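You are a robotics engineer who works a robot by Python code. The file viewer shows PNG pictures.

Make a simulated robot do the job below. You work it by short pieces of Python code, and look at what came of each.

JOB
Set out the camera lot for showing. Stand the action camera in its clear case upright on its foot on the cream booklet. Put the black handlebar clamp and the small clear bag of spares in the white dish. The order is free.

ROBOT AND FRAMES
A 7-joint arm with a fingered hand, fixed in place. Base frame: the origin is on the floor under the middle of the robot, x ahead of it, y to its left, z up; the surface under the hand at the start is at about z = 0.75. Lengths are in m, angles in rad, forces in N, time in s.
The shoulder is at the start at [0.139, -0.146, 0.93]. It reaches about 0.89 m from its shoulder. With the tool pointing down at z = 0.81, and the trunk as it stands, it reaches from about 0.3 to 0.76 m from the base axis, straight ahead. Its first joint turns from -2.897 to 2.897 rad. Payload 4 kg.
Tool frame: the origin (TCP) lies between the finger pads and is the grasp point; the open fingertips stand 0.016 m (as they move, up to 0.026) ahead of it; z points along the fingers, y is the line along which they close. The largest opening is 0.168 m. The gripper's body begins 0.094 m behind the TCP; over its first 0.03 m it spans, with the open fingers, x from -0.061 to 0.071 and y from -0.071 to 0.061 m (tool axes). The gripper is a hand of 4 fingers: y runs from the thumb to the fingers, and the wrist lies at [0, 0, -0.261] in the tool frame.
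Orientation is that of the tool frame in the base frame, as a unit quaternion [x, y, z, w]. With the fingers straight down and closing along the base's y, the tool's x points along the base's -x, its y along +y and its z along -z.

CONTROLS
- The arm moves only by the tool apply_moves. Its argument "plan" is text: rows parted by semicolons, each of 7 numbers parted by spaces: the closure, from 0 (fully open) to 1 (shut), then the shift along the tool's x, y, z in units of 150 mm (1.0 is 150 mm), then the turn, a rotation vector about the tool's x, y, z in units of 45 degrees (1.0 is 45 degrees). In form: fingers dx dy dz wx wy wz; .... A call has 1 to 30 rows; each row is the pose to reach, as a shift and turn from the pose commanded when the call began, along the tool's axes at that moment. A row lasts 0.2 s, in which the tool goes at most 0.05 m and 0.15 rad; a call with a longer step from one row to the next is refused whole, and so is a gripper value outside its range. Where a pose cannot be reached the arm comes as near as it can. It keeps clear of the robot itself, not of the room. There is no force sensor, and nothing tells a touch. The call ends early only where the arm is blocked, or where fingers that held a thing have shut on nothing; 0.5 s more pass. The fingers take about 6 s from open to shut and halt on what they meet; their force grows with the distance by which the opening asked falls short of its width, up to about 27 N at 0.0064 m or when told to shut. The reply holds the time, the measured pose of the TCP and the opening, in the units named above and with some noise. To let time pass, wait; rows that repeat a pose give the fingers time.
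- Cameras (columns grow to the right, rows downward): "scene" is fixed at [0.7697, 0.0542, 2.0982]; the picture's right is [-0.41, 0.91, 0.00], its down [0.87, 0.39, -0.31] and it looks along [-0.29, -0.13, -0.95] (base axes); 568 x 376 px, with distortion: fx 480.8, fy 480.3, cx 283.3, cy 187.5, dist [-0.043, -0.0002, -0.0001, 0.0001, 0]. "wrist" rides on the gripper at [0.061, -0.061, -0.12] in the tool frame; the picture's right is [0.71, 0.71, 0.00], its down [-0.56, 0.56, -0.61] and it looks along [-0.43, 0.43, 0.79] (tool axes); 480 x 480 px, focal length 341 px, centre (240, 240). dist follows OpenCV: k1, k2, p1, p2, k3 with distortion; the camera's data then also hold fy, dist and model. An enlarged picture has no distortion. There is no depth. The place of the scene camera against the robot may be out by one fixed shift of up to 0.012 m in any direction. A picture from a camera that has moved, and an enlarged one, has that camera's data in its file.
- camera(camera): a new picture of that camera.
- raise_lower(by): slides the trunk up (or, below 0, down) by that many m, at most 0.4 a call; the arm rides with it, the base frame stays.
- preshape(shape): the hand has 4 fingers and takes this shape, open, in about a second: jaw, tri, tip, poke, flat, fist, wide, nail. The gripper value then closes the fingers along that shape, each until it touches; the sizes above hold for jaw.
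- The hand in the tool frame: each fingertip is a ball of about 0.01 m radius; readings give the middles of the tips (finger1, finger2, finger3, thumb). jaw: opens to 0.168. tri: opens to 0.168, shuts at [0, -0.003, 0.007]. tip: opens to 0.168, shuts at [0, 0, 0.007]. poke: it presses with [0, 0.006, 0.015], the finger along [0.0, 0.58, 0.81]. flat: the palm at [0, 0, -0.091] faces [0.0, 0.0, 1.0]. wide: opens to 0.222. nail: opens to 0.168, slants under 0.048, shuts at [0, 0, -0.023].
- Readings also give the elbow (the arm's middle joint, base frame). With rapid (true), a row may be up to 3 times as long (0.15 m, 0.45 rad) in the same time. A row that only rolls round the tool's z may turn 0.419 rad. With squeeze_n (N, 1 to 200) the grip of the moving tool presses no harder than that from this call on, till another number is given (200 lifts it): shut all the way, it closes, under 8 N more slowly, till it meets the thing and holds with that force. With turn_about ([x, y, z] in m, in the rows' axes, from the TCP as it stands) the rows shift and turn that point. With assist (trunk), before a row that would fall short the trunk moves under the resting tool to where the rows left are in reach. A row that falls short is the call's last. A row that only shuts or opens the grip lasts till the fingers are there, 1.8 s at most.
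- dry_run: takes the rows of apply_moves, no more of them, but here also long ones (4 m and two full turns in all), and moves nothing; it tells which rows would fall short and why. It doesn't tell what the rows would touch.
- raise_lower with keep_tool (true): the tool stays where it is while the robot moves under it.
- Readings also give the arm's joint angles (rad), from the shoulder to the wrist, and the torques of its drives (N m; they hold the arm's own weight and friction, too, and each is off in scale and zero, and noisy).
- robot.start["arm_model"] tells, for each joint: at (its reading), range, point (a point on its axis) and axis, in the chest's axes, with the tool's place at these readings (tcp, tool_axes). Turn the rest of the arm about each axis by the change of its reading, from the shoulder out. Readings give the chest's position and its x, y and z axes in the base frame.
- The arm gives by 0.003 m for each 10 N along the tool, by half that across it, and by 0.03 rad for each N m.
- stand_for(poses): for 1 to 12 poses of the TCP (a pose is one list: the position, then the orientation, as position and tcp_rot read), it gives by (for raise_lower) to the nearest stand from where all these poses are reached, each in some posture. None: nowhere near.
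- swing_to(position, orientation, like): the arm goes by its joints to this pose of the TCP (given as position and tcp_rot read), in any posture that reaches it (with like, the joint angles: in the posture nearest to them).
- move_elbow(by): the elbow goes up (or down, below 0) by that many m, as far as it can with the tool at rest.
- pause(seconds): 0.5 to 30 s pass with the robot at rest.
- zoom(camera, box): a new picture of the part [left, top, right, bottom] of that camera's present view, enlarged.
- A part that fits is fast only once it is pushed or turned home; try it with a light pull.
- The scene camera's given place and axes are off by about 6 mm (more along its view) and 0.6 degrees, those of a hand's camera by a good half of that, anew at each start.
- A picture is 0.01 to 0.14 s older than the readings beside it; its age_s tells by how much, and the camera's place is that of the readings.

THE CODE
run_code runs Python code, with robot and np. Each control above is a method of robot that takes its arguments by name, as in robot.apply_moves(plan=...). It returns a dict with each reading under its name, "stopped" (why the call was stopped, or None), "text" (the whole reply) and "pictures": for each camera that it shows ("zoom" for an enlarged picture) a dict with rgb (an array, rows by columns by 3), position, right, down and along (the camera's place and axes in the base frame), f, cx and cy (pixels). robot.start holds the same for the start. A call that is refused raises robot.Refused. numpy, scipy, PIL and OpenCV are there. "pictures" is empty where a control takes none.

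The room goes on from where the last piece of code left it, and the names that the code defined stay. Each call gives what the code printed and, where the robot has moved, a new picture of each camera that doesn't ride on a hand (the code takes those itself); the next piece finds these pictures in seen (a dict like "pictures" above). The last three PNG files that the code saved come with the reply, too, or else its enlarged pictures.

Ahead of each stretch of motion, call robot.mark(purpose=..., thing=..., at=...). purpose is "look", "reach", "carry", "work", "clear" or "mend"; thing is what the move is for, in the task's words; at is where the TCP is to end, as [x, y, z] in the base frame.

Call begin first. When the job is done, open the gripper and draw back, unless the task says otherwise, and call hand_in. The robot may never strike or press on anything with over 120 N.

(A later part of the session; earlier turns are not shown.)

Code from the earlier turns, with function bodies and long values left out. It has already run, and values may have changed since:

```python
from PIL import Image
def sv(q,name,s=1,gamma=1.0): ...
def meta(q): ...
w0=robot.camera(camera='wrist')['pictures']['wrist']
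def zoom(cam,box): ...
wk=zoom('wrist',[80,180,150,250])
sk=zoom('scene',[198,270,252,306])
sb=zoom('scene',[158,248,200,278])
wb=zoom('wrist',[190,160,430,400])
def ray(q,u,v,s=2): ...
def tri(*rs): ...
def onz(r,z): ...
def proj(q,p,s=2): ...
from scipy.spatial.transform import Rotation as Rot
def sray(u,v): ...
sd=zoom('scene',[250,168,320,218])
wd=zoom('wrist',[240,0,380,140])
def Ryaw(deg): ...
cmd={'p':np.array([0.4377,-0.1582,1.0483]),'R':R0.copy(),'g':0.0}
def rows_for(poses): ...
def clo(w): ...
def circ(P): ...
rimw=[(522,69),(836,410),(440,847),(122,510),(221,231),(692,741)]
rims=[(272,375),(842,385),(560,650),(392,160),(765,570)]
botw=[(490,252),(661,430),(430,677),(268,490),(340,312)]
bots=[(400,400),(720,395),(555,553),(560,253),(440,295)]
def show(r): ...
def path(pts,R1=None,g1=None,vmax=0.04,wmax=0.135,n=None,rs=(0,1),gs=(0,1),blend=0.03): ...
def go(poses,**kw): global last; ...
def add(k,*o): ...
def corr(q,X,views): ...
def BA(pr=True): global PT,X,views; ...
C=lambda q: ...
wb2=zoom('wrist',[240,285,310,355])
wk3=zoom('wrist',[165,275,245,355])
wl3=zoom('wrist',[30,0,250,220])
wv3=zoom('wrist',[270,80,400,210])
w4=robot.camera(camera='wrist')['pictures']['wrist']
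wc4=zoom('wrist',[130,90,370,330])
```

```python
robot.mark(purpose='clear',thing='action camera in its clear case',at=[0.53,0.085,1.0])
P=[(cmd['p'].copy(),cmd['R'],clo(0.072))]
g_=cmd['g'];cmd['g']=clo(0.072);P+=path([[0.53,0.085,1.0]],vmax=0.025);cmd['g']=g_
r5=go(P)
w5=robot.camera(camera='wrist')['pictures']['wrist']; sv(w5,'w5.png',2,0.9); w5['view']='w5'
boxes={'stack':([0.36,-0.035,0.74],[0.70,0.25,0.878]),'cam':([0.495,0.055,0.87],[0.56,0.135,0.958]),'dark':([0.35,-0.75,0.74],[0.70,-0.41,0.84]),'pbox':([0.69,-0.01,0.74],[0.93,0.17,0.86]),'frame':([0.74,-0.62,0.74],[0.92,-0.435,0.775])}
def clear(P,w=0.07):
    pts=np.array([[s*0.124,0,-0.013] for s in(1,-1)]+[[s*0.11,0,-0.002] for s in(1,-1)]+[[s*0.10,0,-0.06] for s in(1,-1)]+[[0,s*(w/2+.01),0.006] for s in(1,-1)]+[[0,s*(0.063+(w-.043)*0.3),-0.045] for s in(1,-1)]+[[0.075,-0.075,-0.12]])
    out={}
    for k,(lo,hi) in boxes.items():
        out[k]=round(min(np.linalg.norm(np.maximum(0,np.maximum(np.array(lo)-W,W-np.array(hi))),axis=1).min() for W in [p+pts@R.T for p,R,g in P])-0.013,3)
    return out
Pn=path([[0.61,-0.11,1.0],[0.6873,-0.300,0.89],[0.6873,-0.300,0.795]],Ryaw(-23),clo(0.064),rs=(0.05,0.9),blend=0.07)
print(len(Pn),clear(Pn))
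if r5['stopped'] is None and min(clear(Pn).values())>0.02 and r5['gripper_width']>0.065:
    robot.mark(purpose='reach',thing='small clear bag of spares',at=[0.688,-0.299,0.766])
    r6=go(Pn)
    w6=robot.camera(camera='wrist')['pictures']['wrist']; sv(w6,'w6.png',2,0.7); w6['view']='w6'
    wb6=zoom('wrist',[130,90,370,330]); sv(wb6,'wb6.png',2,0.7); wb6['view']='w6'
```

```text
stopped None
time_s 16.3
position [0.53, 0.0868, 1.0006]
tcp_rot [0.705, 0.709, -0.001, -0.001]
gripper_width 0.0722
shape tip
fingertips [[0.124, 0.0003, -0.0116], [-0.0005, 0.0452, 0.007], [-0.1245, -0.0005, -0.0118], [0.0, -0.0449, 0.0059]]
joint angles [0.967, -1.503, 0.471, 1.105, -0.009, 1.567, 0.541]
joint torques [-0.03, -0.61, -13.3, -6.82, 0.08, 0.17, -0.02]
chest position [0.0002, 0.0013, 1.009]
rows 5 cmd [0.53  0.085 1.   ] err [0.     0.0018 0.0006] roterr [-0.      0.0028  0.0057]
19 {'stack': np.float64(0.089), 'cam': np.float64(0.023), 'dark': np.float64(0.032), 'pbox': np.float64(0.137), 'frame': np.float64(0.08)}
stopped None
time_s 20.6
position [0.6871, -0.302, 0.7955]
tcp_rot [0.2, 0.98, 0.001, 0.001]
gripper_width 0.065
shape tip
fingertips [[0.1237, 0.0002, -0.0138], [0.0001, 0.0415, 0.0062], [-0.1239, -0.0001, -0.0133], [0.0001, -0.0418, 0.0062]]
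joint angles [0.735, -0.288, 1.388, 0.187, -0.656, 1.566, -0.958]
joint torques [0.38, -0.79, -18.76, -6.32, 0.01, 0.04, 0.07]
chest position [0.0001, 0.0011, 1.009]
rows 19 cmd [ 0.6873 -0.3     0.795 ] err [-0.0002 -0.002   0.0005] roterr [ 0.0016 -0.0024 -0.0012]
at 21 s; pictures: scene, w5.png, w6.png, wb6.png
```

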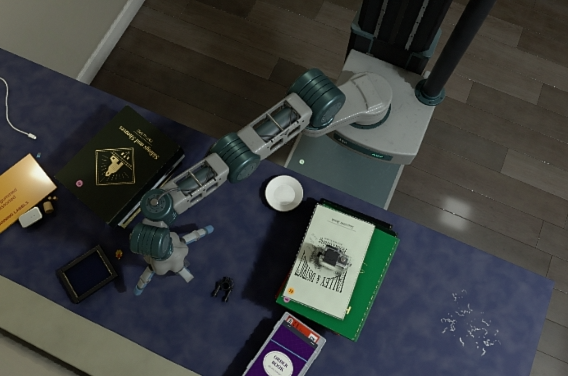

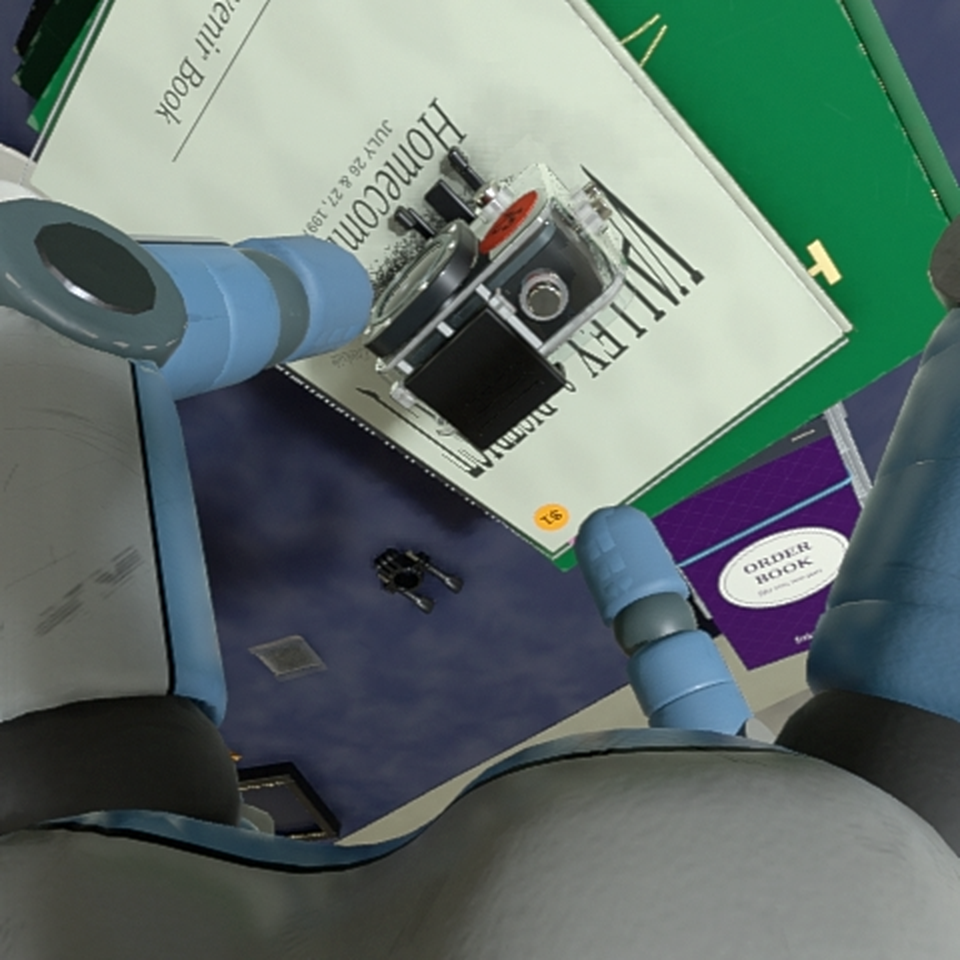

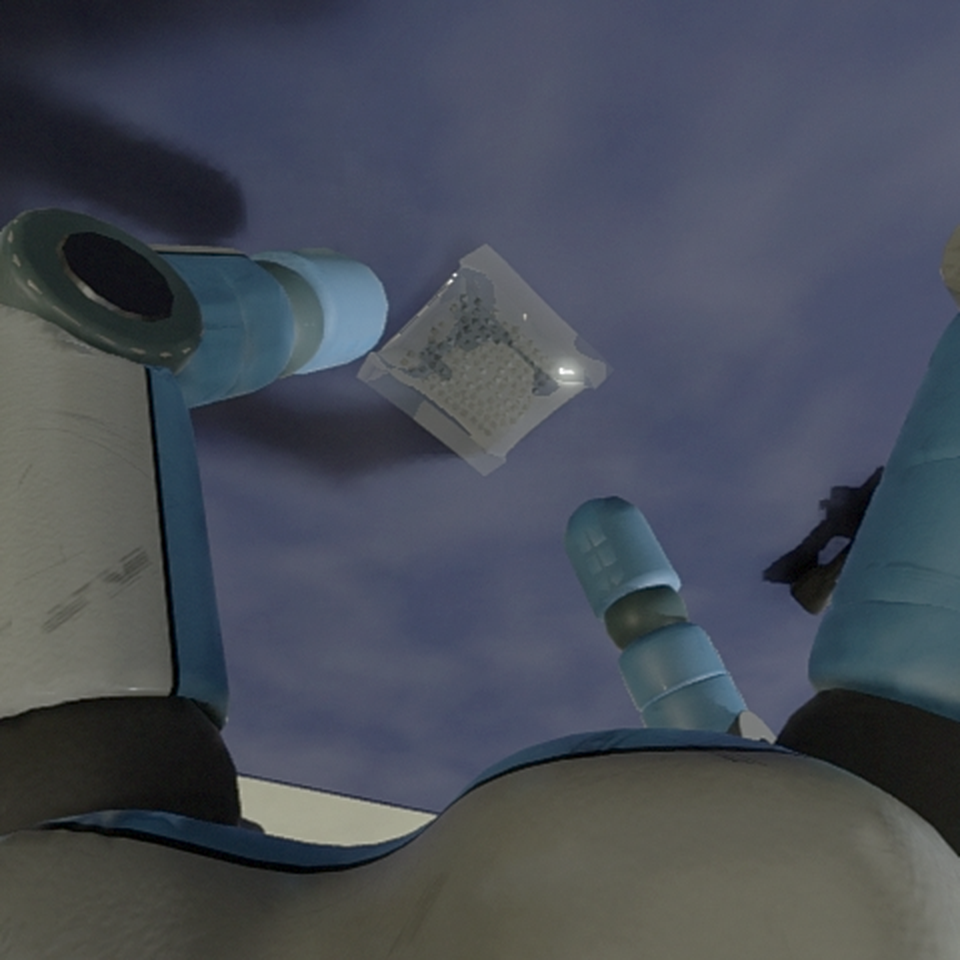

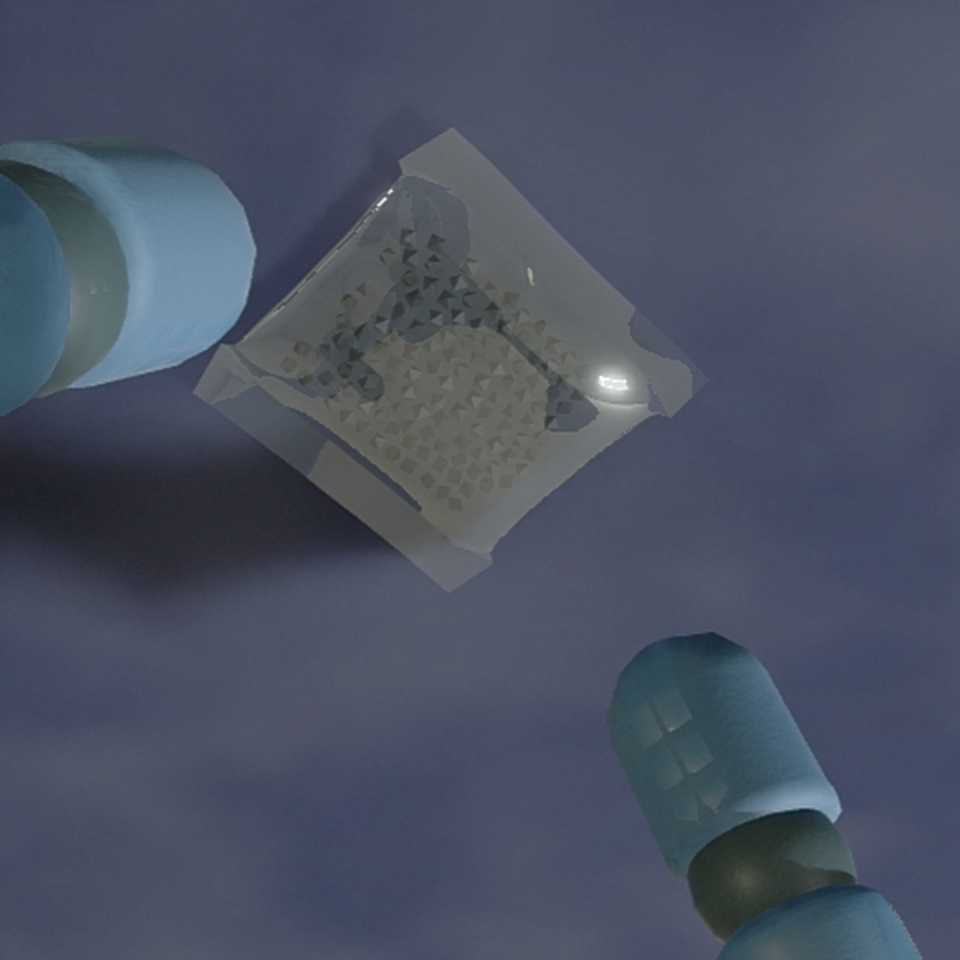

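```python
add('bagA',(wb6,453,127));add('bagA2',(wb6,398,162));add('bagB',(wb6,709,380));add('bagB2',(wb6,671,418));add('bagD',(wb6,193,392));add('bagD2',(wb6,220,343))
add('bagC',(wb6,449,593),(sb,514,696));add('bagC2',(wb6,493,561),(sb,578,658))
BA(False)
for k in PT:
    if k.startswith(('bag','gap','clamp','screw','tongue','line')): print(k,PT[k])
bc=np.mean([PT['bag'+k] for k in 'ABCD'],0);print(bc)
a=onz(ray(C(wb6),320,268),0.754);b=onz(ray(C(wb6),565,482),0.754);print(a,b,np.linalg.norm(a-b),(a+b)/2)
Rm=Rot.from_quat(r6['tcp_rot']).as_matrix()
from PIL import ImageDraw
im=Image.open('wb6.png');d=ImageDraw.Draw(im)
for i in (1,3):
    p=np.array(r6['position'])+Rm@np.array(r6['fingertips'][i]);u=proj(C(wb6),p);rr=0.01/np.linalg.norm(p-wb6['position'])*wb6['f']*2
    d.ellipse([u[0]-rr,u[1]-rr,u[0]+rr,u[1]+rr],outline='red')
im.save('ov.png')
sd2=zoom('scene',[250,168,320,218]); sv(sd2,'sd2.png',2,1.3); sd2['view']='s'
for z in (0.752,0.756,0.76,0.765,0.77,0.775):
    print(z,circ([onz(ray(C(wd),*u),z) for u in rimw]),circ([onz(ray(C(sd),*u),z) for u in rims]),circ([onz(ray(C(wd),*u),z) for u in botw]),circ([onz(ray(C(sd),*u),z) for u in bots]))
```

```text
cost 17.32109609773721 [[ 0.0039 -0.0033 -0.0017 -0.0014  0.001  -0.0015]
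 [-0.0017  0.0007  0.0017  0.0062  0.0018  0.0036]
 [-0.      0.0001 -0.     -0.0003  0.0001 -0.0001]
 [ 0.0004 -0.     -0.0001  0.0004  0.0011  0.0001]
 [-0.0008  0.0002 -0.     -0.0004 -0.0013  0.0002]
 [ 0.     -0.0002  0.0001  0.0007  0.0001  0.    ]
 [ 0.      0.     -0.     -0.     -0.      0.    ]]
clamp ring [ 0.6898 -0.1492  0.7646]
screwL [ 0.6752 -0.1656  0.7571]
screwR [ 0.6751 -0.1331  0.7572]
lineend [0.4358 0.0373 0.8767]
tongueL [ 0.5402 -0.2329  0.7515]
tongueR [ 0.54  -0.225  0.753]
bagA [ 0.6566 -0.3115  0.755 ]
bagB [ 0.6749 -0.2678  0.7549]
bagD [ 0.7017 -0.3302  0.755 ]
bagA2 [ 0.663  -0.3159  0.7536]
bagB2 [ 0.6823 -0.2693  0.7539]
bagD2 [ 0.6942 -0.3288  0.7537]
gapL [ 0.6898 -0.1604  0.7648]
gapR [ 0.69   -0.1383  0.7646]
bagC [ 0.7199 -0.2864  0.7553]
bagC2 [ 0.7132 -0.2822  0.7538]
[ 0.6883 -0.299   0.755 ]
[ 0.6793 -0.3202  0.754 ] [ 0.6968 -0.2783  0.754 ] 0.0454202115331326 [ 0.6881 -0.2992  0.754 ]
0.752 (array([ 0.3821, -0.1036]), np.float64(0.05742685818392496)) (array([ 0.3757, -0.1119]), np.float64(0.05566283773241878)) (array([ 0.3817, -0.1075]), np.float64(0.03153194882913275)) (array([ 0.38  , -0.1098]), np.float64(0.031141256338693905))
0.756 (array([ 0.3821, -0.1047]), np.float64(0.056874066074215655)) (array([ 0.3768, -0.1114]), np.float64(0.05549776743134594)) (array([ 0.3817, -0.1086]), np.float64(0.0312284216457259)) (array([ 0.3812, -0.1093]), np.float64(0.03104890573695115))
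0.76 (array([ 0.382 , -0.1058]), np.float64(0.05632127396450997)) (array([ 0.378 , -0.1109]), np.float64(0.05533269713027474)) (array([ 0.3817, -0.1097]), np.float64(0.030924894462317876)) (array([ 0.3823, -0.1088]), np.float64(0.03095655513520047))
0.765 (array([ 0.382 , -0.1072]), np.float64(0.05563028382737258)) (array([ 0.3794, -0.1103]), np.float64(0.0551263592539324)) (array([ 0.3816, -0.111 ]), np.float64(0.030545485483059322)) (array([ 0.3838, -0.1082]), np.float64(0.03084111688301448))
0.77 (array([ 0.3819, -0.1086]), np.float64(0.05493929369023709)) (array([ 0.3809, -0.1096]), np.float64(0.05492002137758958)) (array([ 0.3816, -0.1123]), np.float64(0.030166076503800137)) (array([ 0.3852, -0.1076]), np.float64(0.030725678630828736))
0.775 (array([ 0.3819, -0.11  ]), np.float64(0.05424830355310304)) (array([ 0.3823, -0.109 ]), np.float64(0.05471368350124778)) (array([ 0.3816, -0.1137]), np.float64(0.029786667524542624)) (array([ 0.3866, -0.1069]), np.float64(0.030610240378642333))
at 21 s; pictures: ov.png, sd2.png
```

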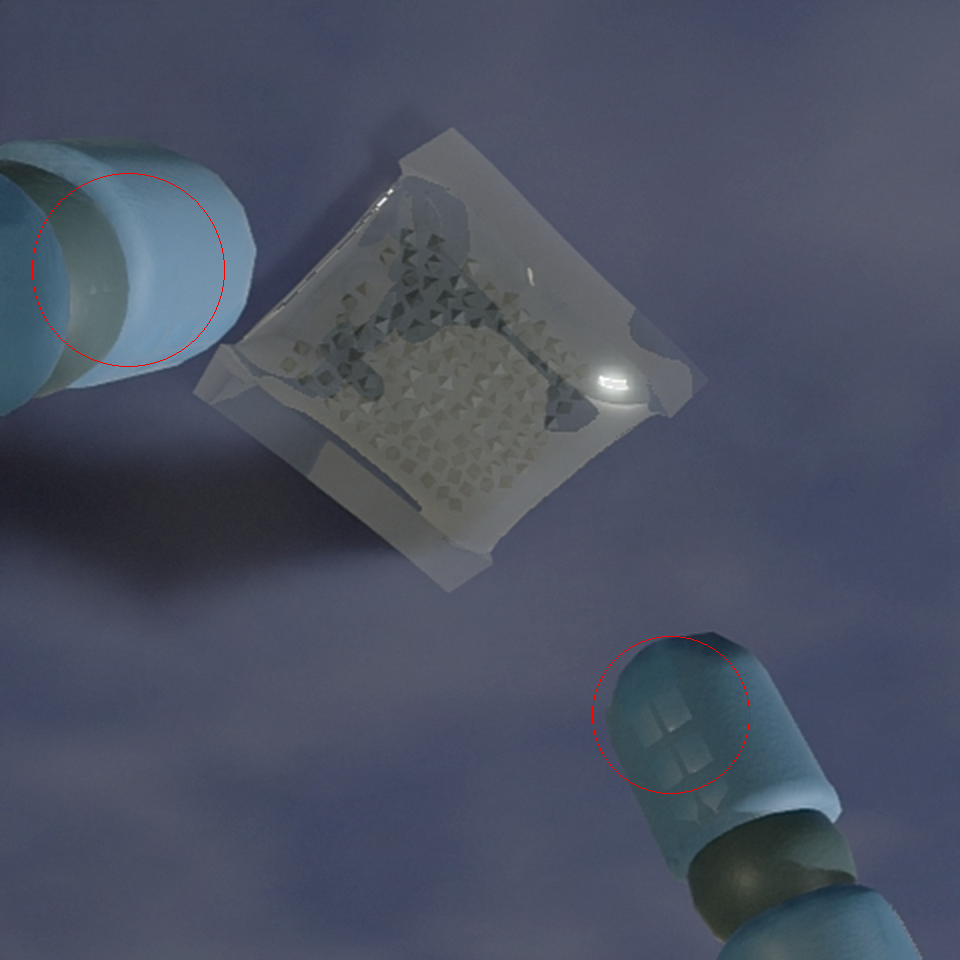

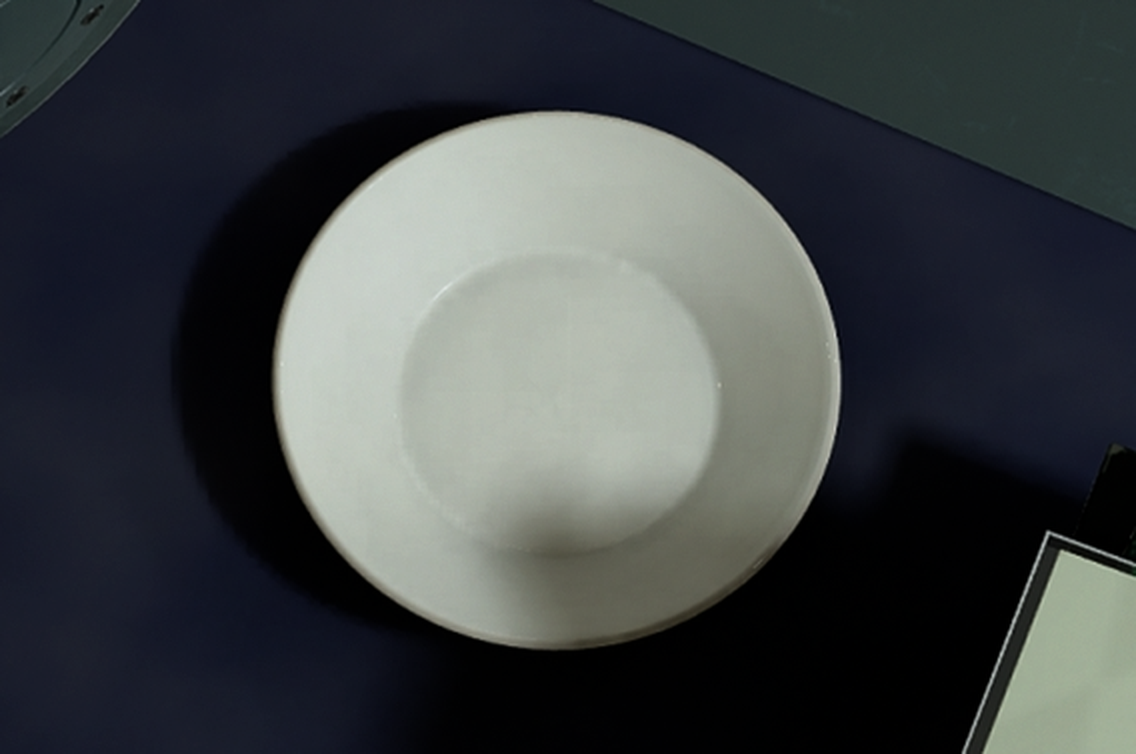

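```python
robot.mark(purpose='reach',thing='small clear bag of spares',at=[0.6883,-0.299,0.767])
r7=go(path([[0.6883,-0.2985,0.767]],None,clo(0.056),vmax=0.01))
w7=robot.camera(camera='wrist')['pictures']['wrist']; sv(w7,'w7.png',2,0.7); w7['view']='w7'
wb7=zoom('wrist',[130,110,370,350]); sv(wb7,'wb7.png',2,0.7); wb7['view']='w7'
def avg(n=8):
    rs=[robot.camera(camera='wrist') for _ in range(n)]
    return {k:np.mean([r[k] for r in rs],0) for k in ('position','joint torques','gripper_width','fingertips') if k in rs[0]}
print(avg())
```

```text
stopped None
time_s 21.9
position [0.6884, -0.2986, 0.7684]
tcp_rot [0.2, 0.98, 0.002, 0.0]
gripper_width 0.0561
shape tip
fingertips [[0.1237, 0.0002, -0.0138], [-0.0003, 0.0369, 0.0064], [-0.1239, -0.0001, -0.0133], [0.0005, -0.0375, 0.0072]]
joint angles [0.712, -0.267, 1.491, 0.086, -0.637, 1.564, -0.977]
joint torques [0.06, -0.63, -18.44, -6.7, 0.08, 0.06, -0.02]
chest position [0.0002, 0.0011, 1.009]
rows 4 cmd [ 0.6883 -0.2985  0.767 ] err [ 0.0001 -0.0001  0.0014] roterr [ 0.0039 -0.0008 -0.0012]
{}
at 22 s; pictures: scene, w7.png, wb7.png
```

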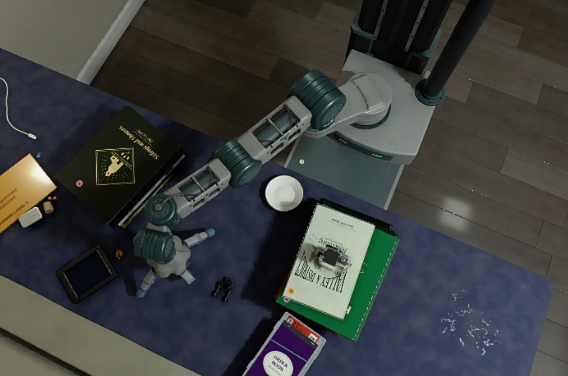

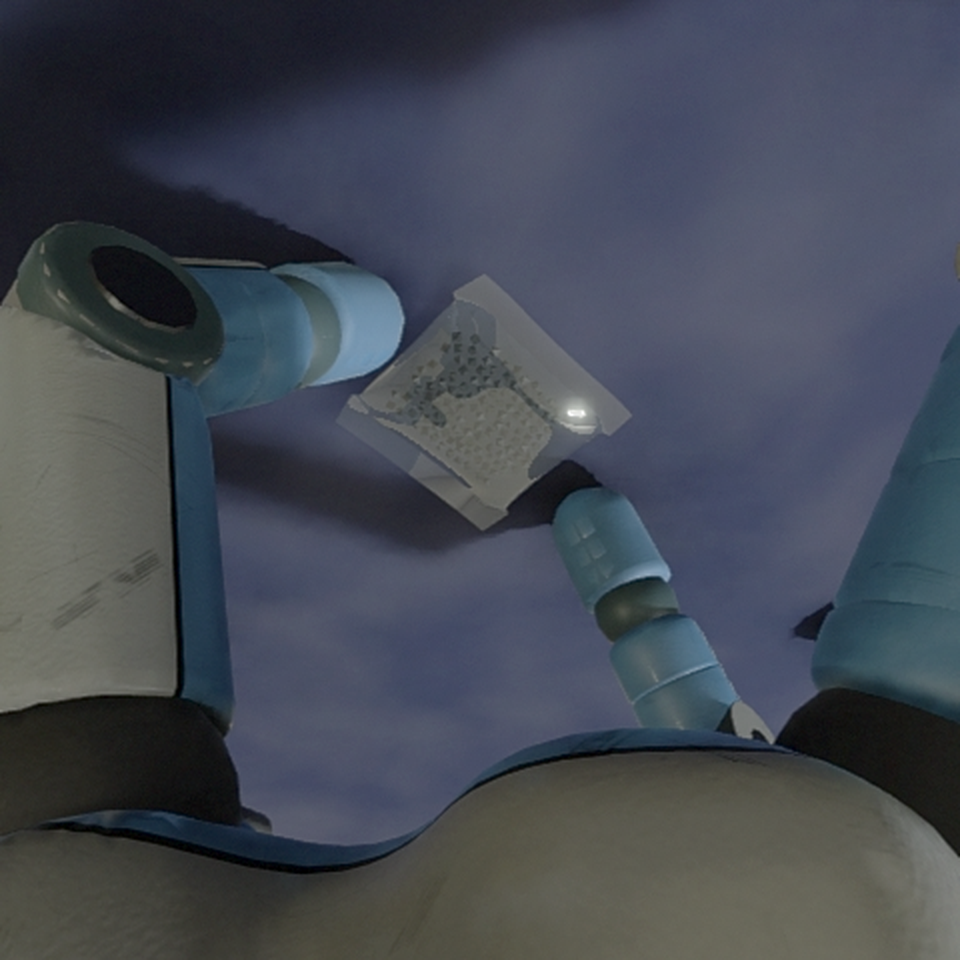

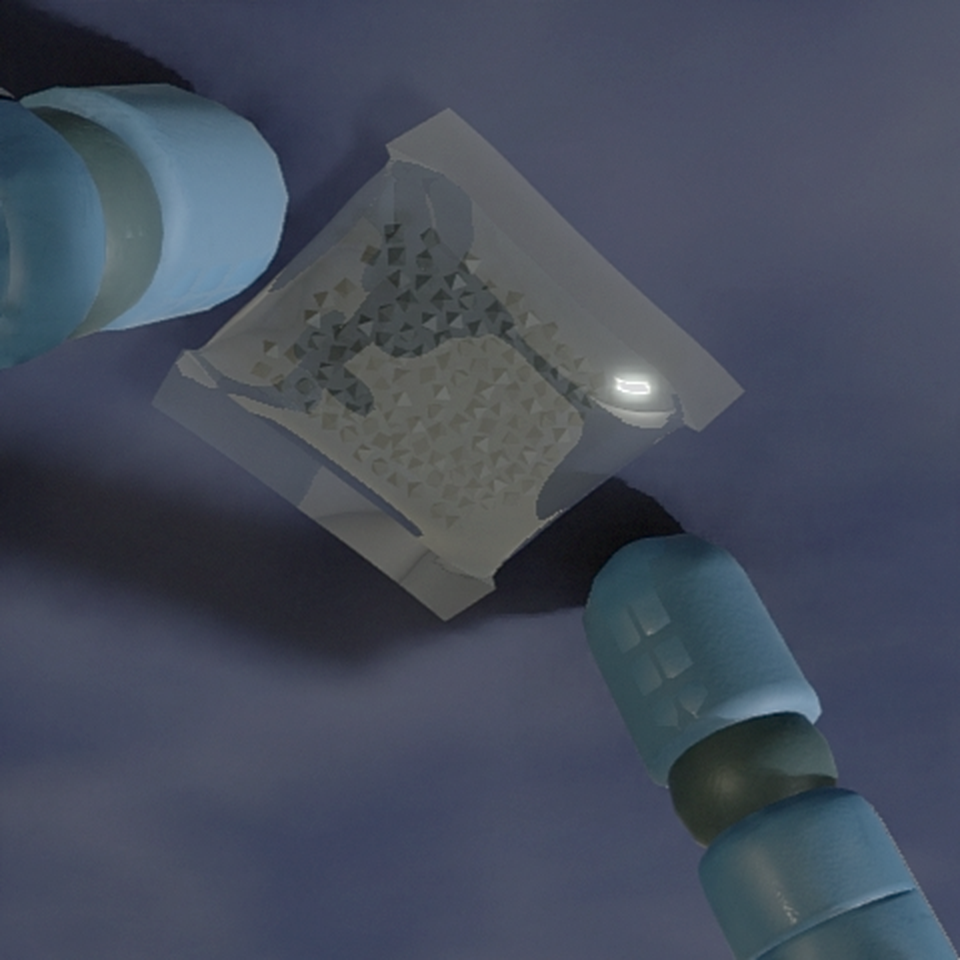

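```python
sh=onz(ray(C(sk),472,178),0.7495);L=sh-PT['screwL'];print(L/-L[2])
sh=onz(ray(C(wk),445,218),0.7495);L=sh-PT['screwL'];print(L/-L[2])
sh=onz(ray(C(w0),292,470),0.7495);L2=sh-np.array([0.678,0.003,0.865]);print(L2/-L2[2])
wt=zoom('wrist',[255,215,335,295]);wt['view']='w7';sv(wt,'wt.png',2,0.55)
for l in (L,L2):
    s_=onz(ray(C(wb7),622,480),0.7495)
    print(tri(ray(C(wb7),683,534),(s_,l/np.linalg.norm(l))))
Rm=Rot.from_quat(r7['tcp_rot']).as_matrix();print([np.array(r7['position'])+Rm@np.array(f) for f in r7['fingertips']])
sf=zoom('scene',[125,268,161,300]);sv(sf,'sf.png',2,0.6)
sf2=zoom('scene',[185,217,221,245]);sv(sf2,'sf2.png',2,0.6)
```

```text
[ 0.1774 -1.0457 -1.    ]
[ 0.1188 -1.0145 -1.    ]
[ 0.1874 -0.8888 -1.    ]
(array([ 0.6938, -0.2655,  0.757 ]), array([ 0.0004, -0.0001,  0.0002]))
(array([ 0.6932, -0.2659,  0.7577]), array([ 0.0004, -0.0001,  0.0002]))
[array([ 0.5747, -0.25  ,  0.7823]), array([ 0.7031, -0.2647,  0.7621]), array([ 0.8023, -0.3473,  0.7816]), array([ 0.6733, -0.3329,  0.7611])]
at 22 s; pictures: wt.png, sf.png, sf2.png
```

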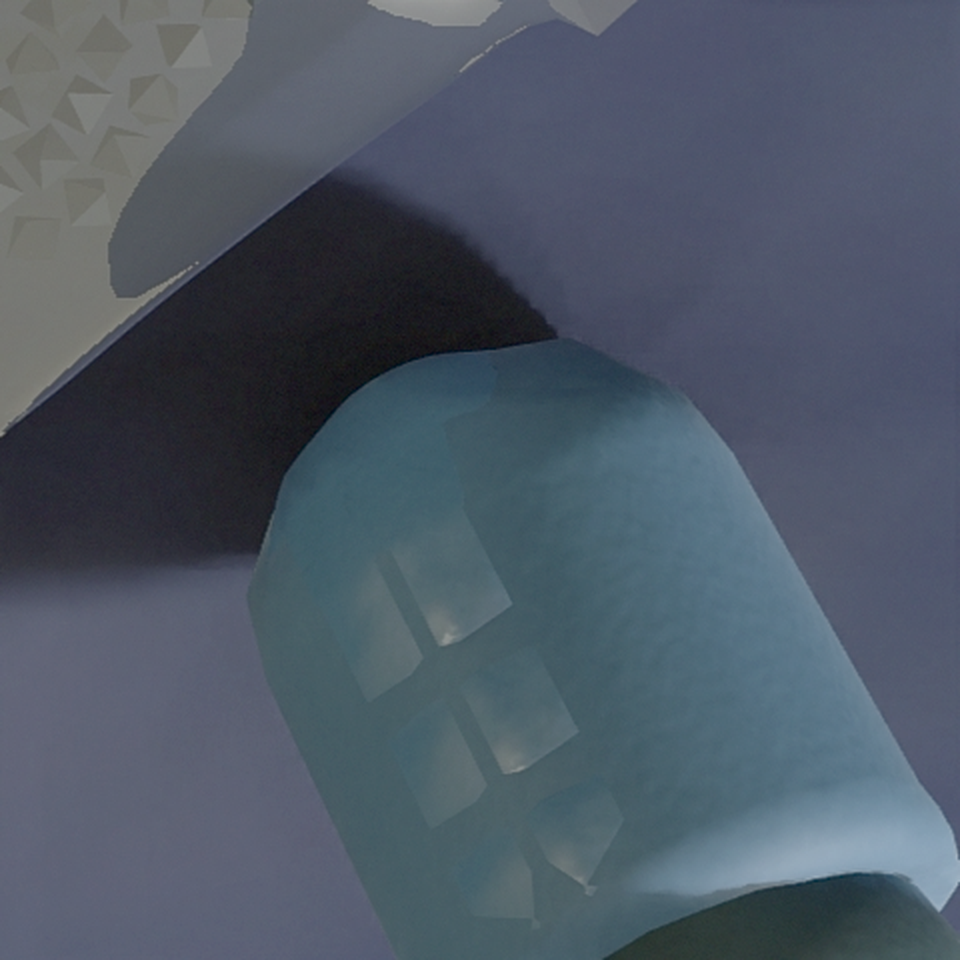

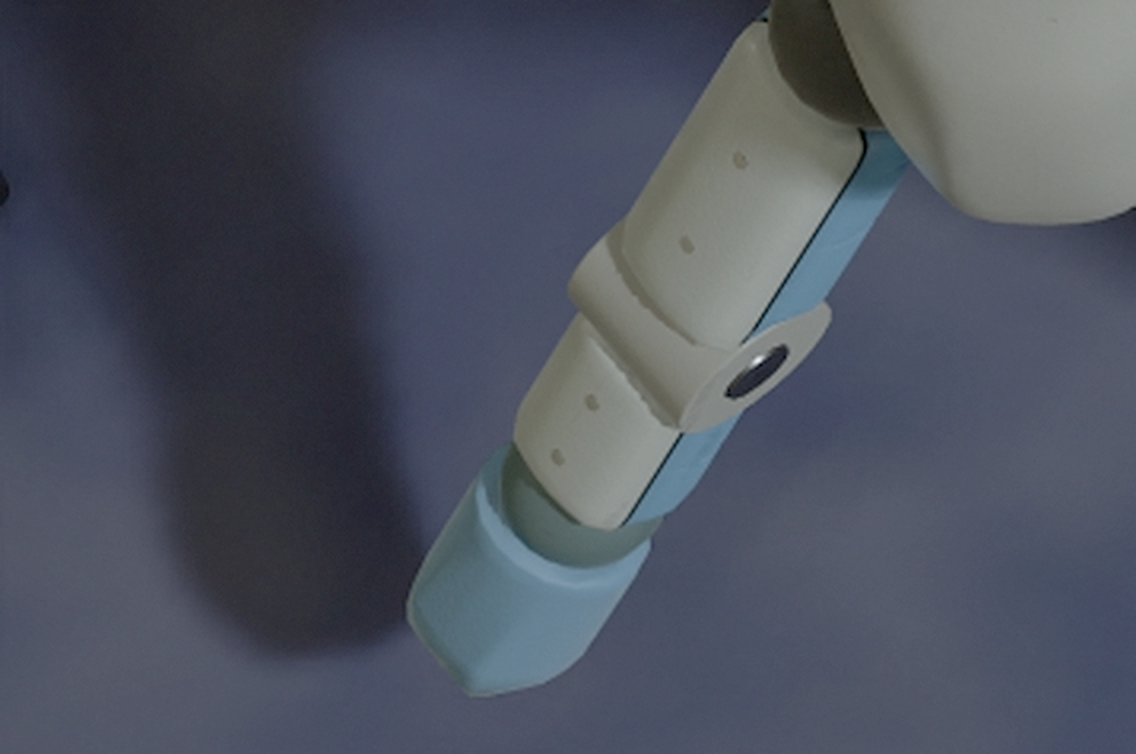

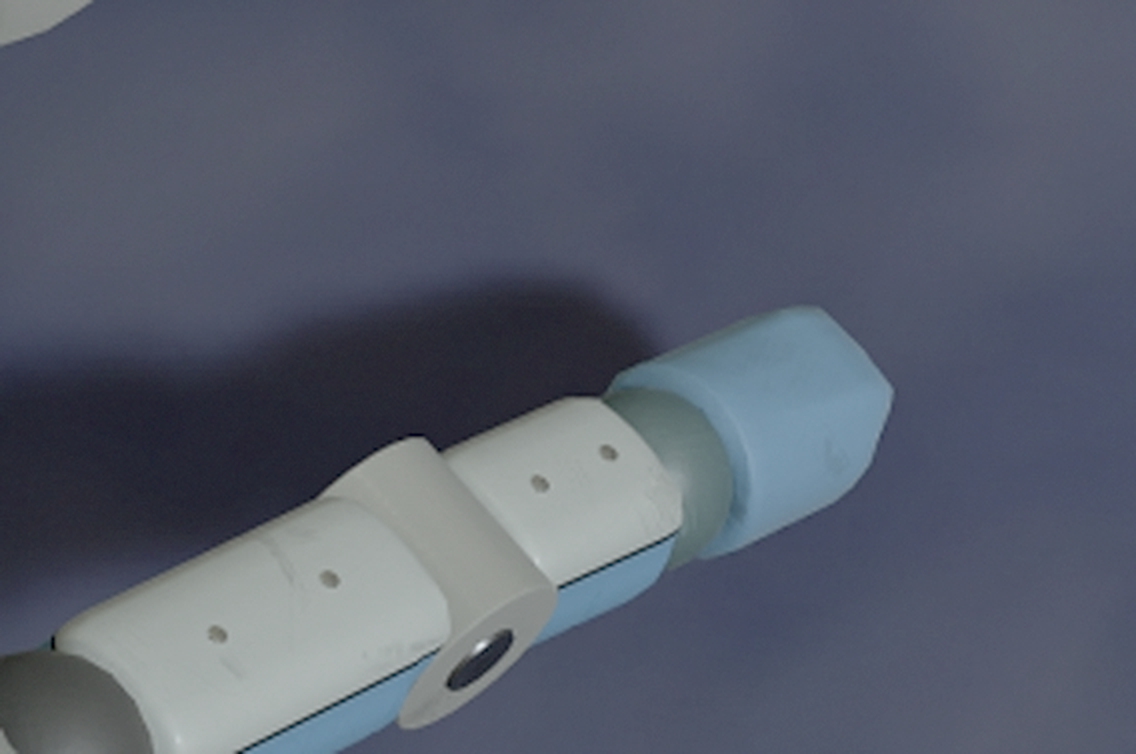

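```python
robot.mark(purpose='reach',thing='small clear bag of spares',at=[0.6883,-0.299,0.7655])
p=np.array([0.6883,-0.2988,0.7653])
r8=go([(p,cmd['R'],clo(0.052)),(p,cmd['R'],clo(0.034))],squeeze_n=5)
wb8=zoom('wrist',[130,110,370,350]); sv(wb8,'wb8.png',2,0.7); wb8['view']='w8'
```

```text
stopped None
time_s 23.8
position [0.6893, -0.2991, 0.7663]
tcp_rot [0.2, 0.98, 0.002, 0.0]
gripper_width 0.0344
shape tip
fingertips [[0.1137, 0.0011, -0.0049], [-0.0001, 0.0201, 0.0037], [-0.112, 0.0004, -0.0035], [-0.0002, -0.0225, 0.0039]]
joint angles [0.709, -0.264, 1.499, 0.075, -0.634, 1.566, -0.979]
joint torques [0.88, -0.84, -18.52, -6.44, -0.09, 0.03, 0.06]
chest position [0.0002, 0.0011, 1.009]
rows 2 cmd [ 0.6883 -0.2988  0.7653] err [ 0.001  -0.0003  0.001 ] roterr [ 0.0039 -0.0008 -0.0012]
at 24 s; pictures: scene, wb8.png
```

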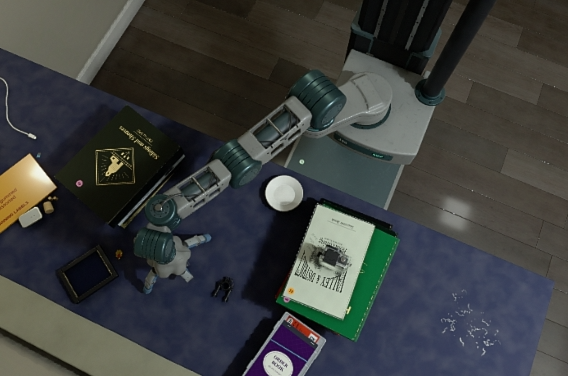

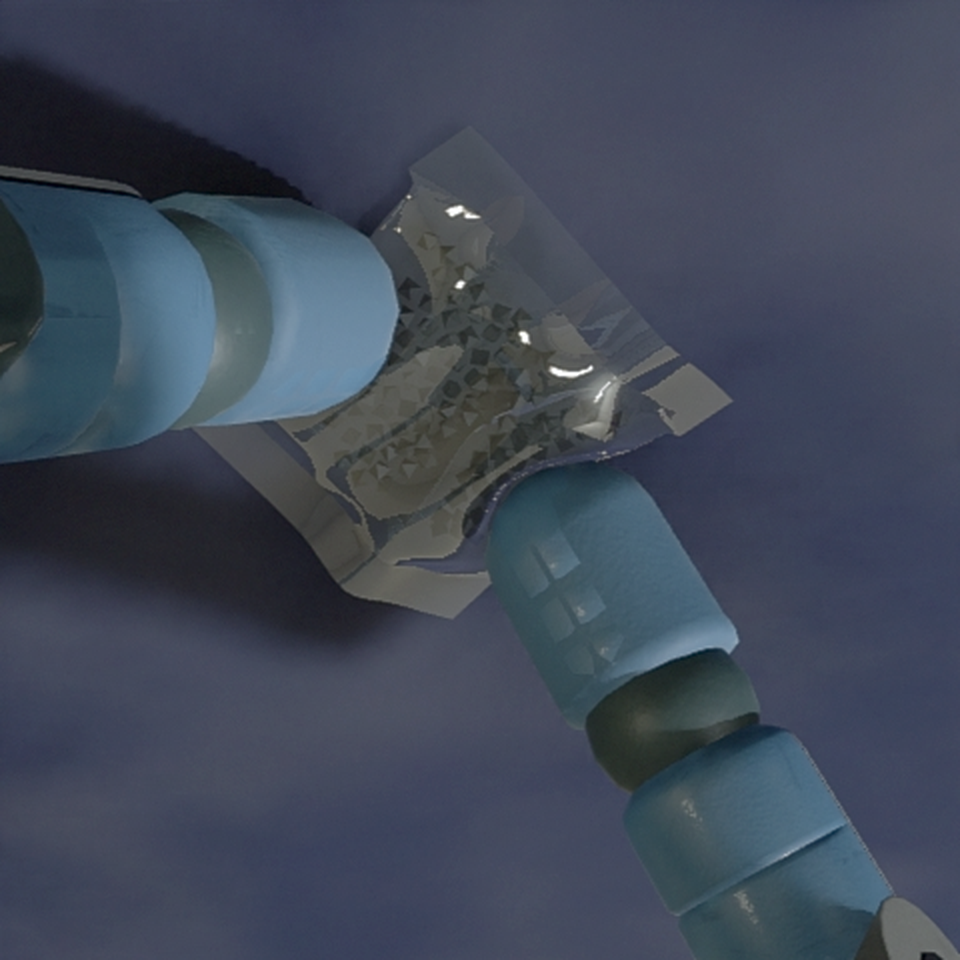

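```python
robot.mark(purpose='carry',thing='small clear bag of spares',at=[0.382,-0.109,0.778])
r9=go(path([[0.6883,-0.2988,0.795]],vmax=0.008))
wb9=zoom('wrist',[130,110,370,350]); sv(wb9,'wb9.png',2,0.7); wb9['view']='w9'
```

```text
stopped None
time_s 26.1
position [0.689, -0.2976, 0.7937]
tcp_rot [0.2, 0.98, 0.001, 0.001]
gripper_width 0.0333
shape tip
fingertips [[0.1241, -0.0003, -0.0114], [0.0006, 0.0262, 0.0072], [-0.1254, 0.0005, -0.013], [-0.0003, -0.0264, 0.0072]]
joint angles [0.717, -0.272, 1.393, 0.182, -0.648, 1.566, -0.963]
joint torques [-0.26, -0.57, -18.38, -6.27, 0.05, 0.14, 0.0]
chest position [0.0001, 0.0011, 1.009]
rows 6 cmd [ 0.6883 -0.2988  0.795 ] err [ 0.0007  0.0012 -0.0013] roterr [ 0.0016 -0.0024 -0.0012]
at 26 s; pictures: scene, wb9.png
```

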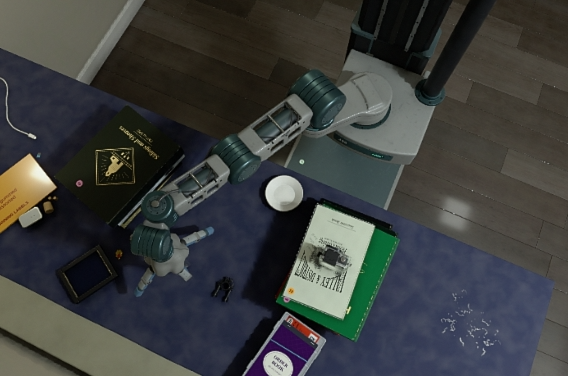

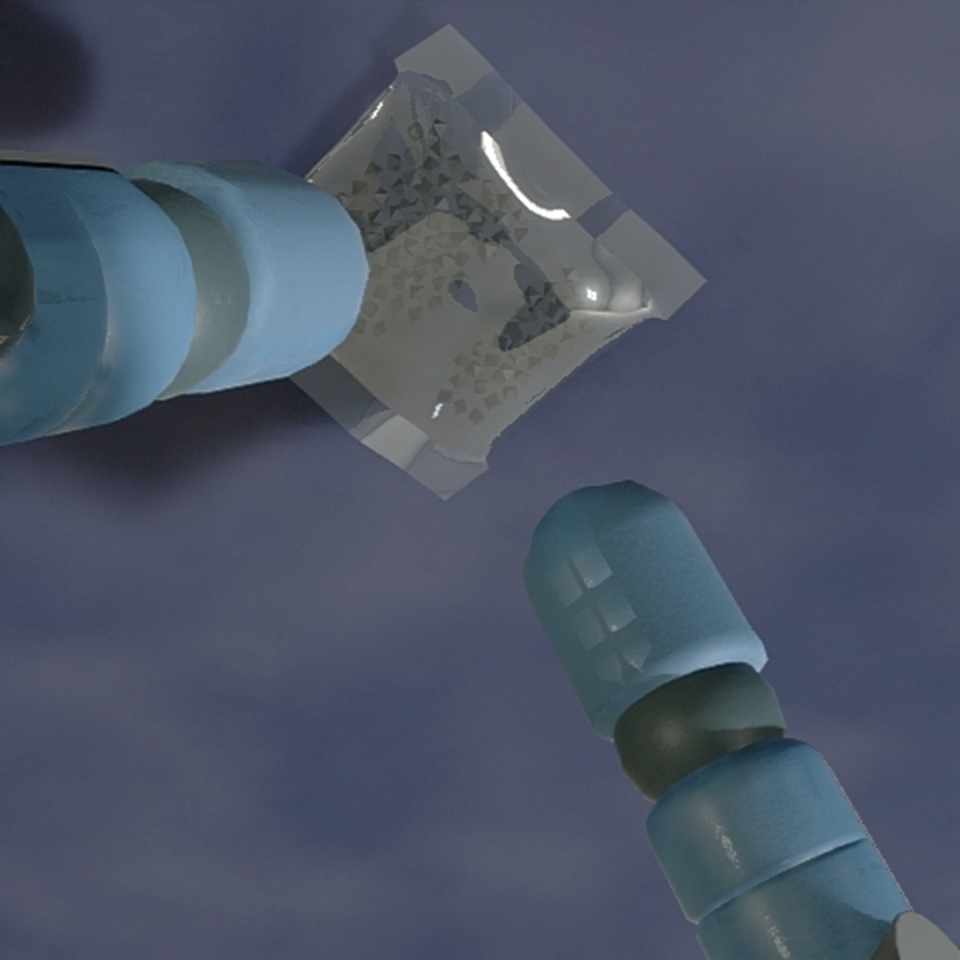

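```python
A_,B_,C_=[onz(ray(C(wb9),*u),0.755) for u in [(449,24),(707,282),(445,499)]];bc=(A_+C_)/2;print(A_,B_,C_,bc)
p=np.array([bc[0]-0.0005,bc[1],0.765])
assert np.linalg.norm(p[:2]-[0.6883,-0.299])<0.006
robot.mark(purpose='mend',thing='small clear bag of spares',at=p.tolist())
P=path([p],None,clo(0.055),vmax=0.007,gs=(0,0.5))
P+=[(p,cmd['R'],1.0)]
r10=go(P,squeeze_n=5)
wb10=zoom('wrist',[130,110,370,350]); sv(wb10,'wb10.png',2,0.7); wb10['view']='w10'
```

```text
[ 0.6562 -0.3094  0.755 ] [ 0.6744 -0.2662  0.755 ] [ 0.7191 -0.2846  0.755 ] [ 0.6877 -0.297   0.755 ]
stopped None
time_s 30.4
position [0.6875, -0.2977, 0.7694]
tcp_rot [0.202, 0.979, 0.001, 0.003]
gripper_width 0.0024
shape tip
fingertips [[0.1127, 0.0004, -0.0042], [0.0001, 0.0121, 0.0072], [-0.1142, -0.0001, -0.0042], [0.0002, -0.0103, 0.0065]]
joint angles [0.731, -0.29, 1.494, 0.077, -0.663, 1.566, -0.944]
joint torques [0.07, -0.97, -14.64, -4.57, -0.06, 0.09, 0.02]
chest position [-0.0004, 0.0013, 1.009]
rows 7 cmd [ 0.6872 -0.297   0.765 ] err [ 0.0003 -0.0007  0.0044] roterr [ 0.0008 -0.0063 -0.0055]
at 31 s; pictures: scene, wb10.png
```

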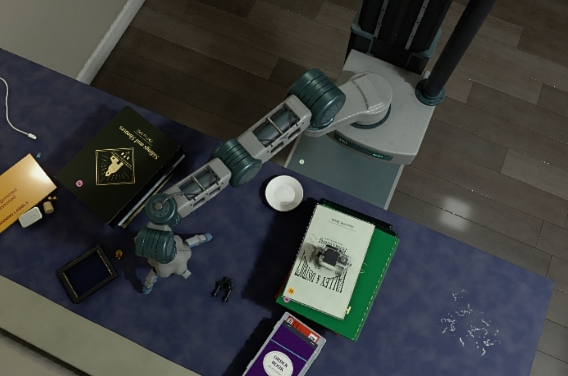

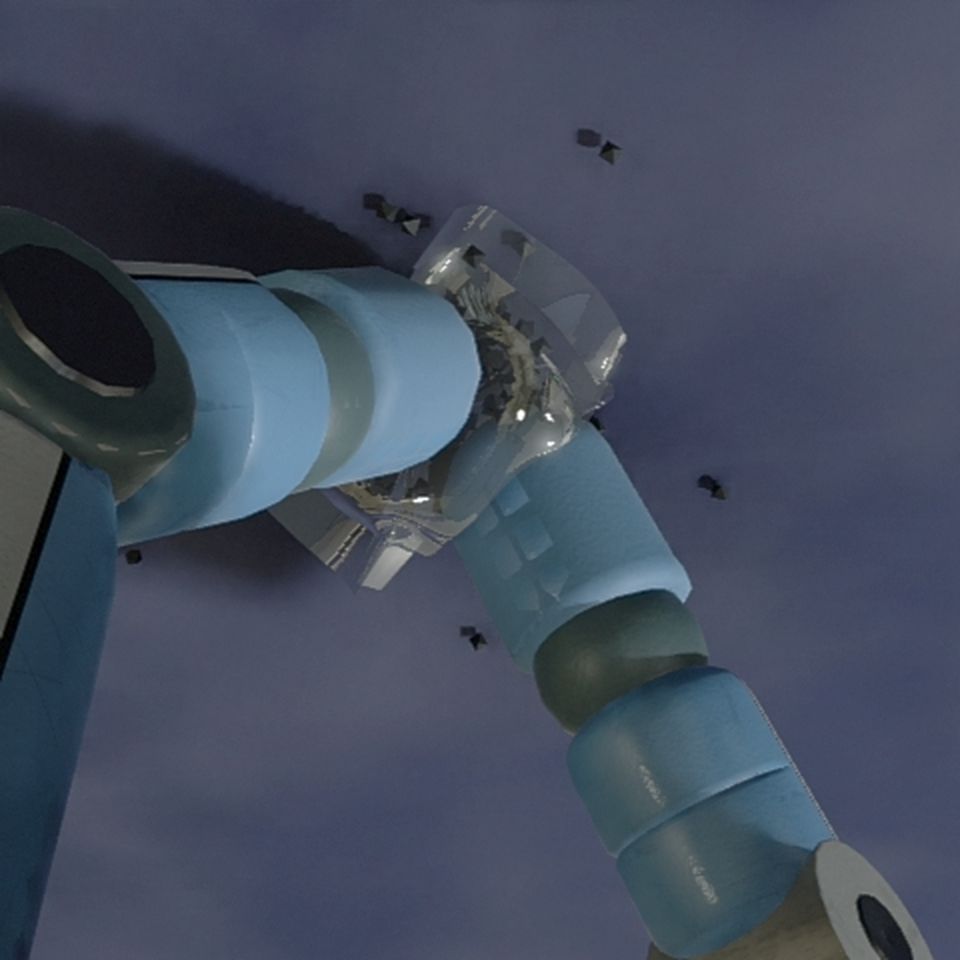

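```python
w10=robot.camera(camera='wrist')['pictures']['wrist']; w10['view']='w10'
wa=zoom('wrist',[0,0,480,480]); sv(wa,'wa.png',2,0.6); wa['view']='w10'
wz=zoom('wrist',[190,150,310,270]); sv(wz,'wz.png',2,0.55); wz['view']='w10'
sz=zoom('scene',[120,215,250,320]); sv(sz,'sz.png',2,0.55); sz['view']='s'
```

```text
at 36 s; pictures: wa.png, wz.png, sz.png
```

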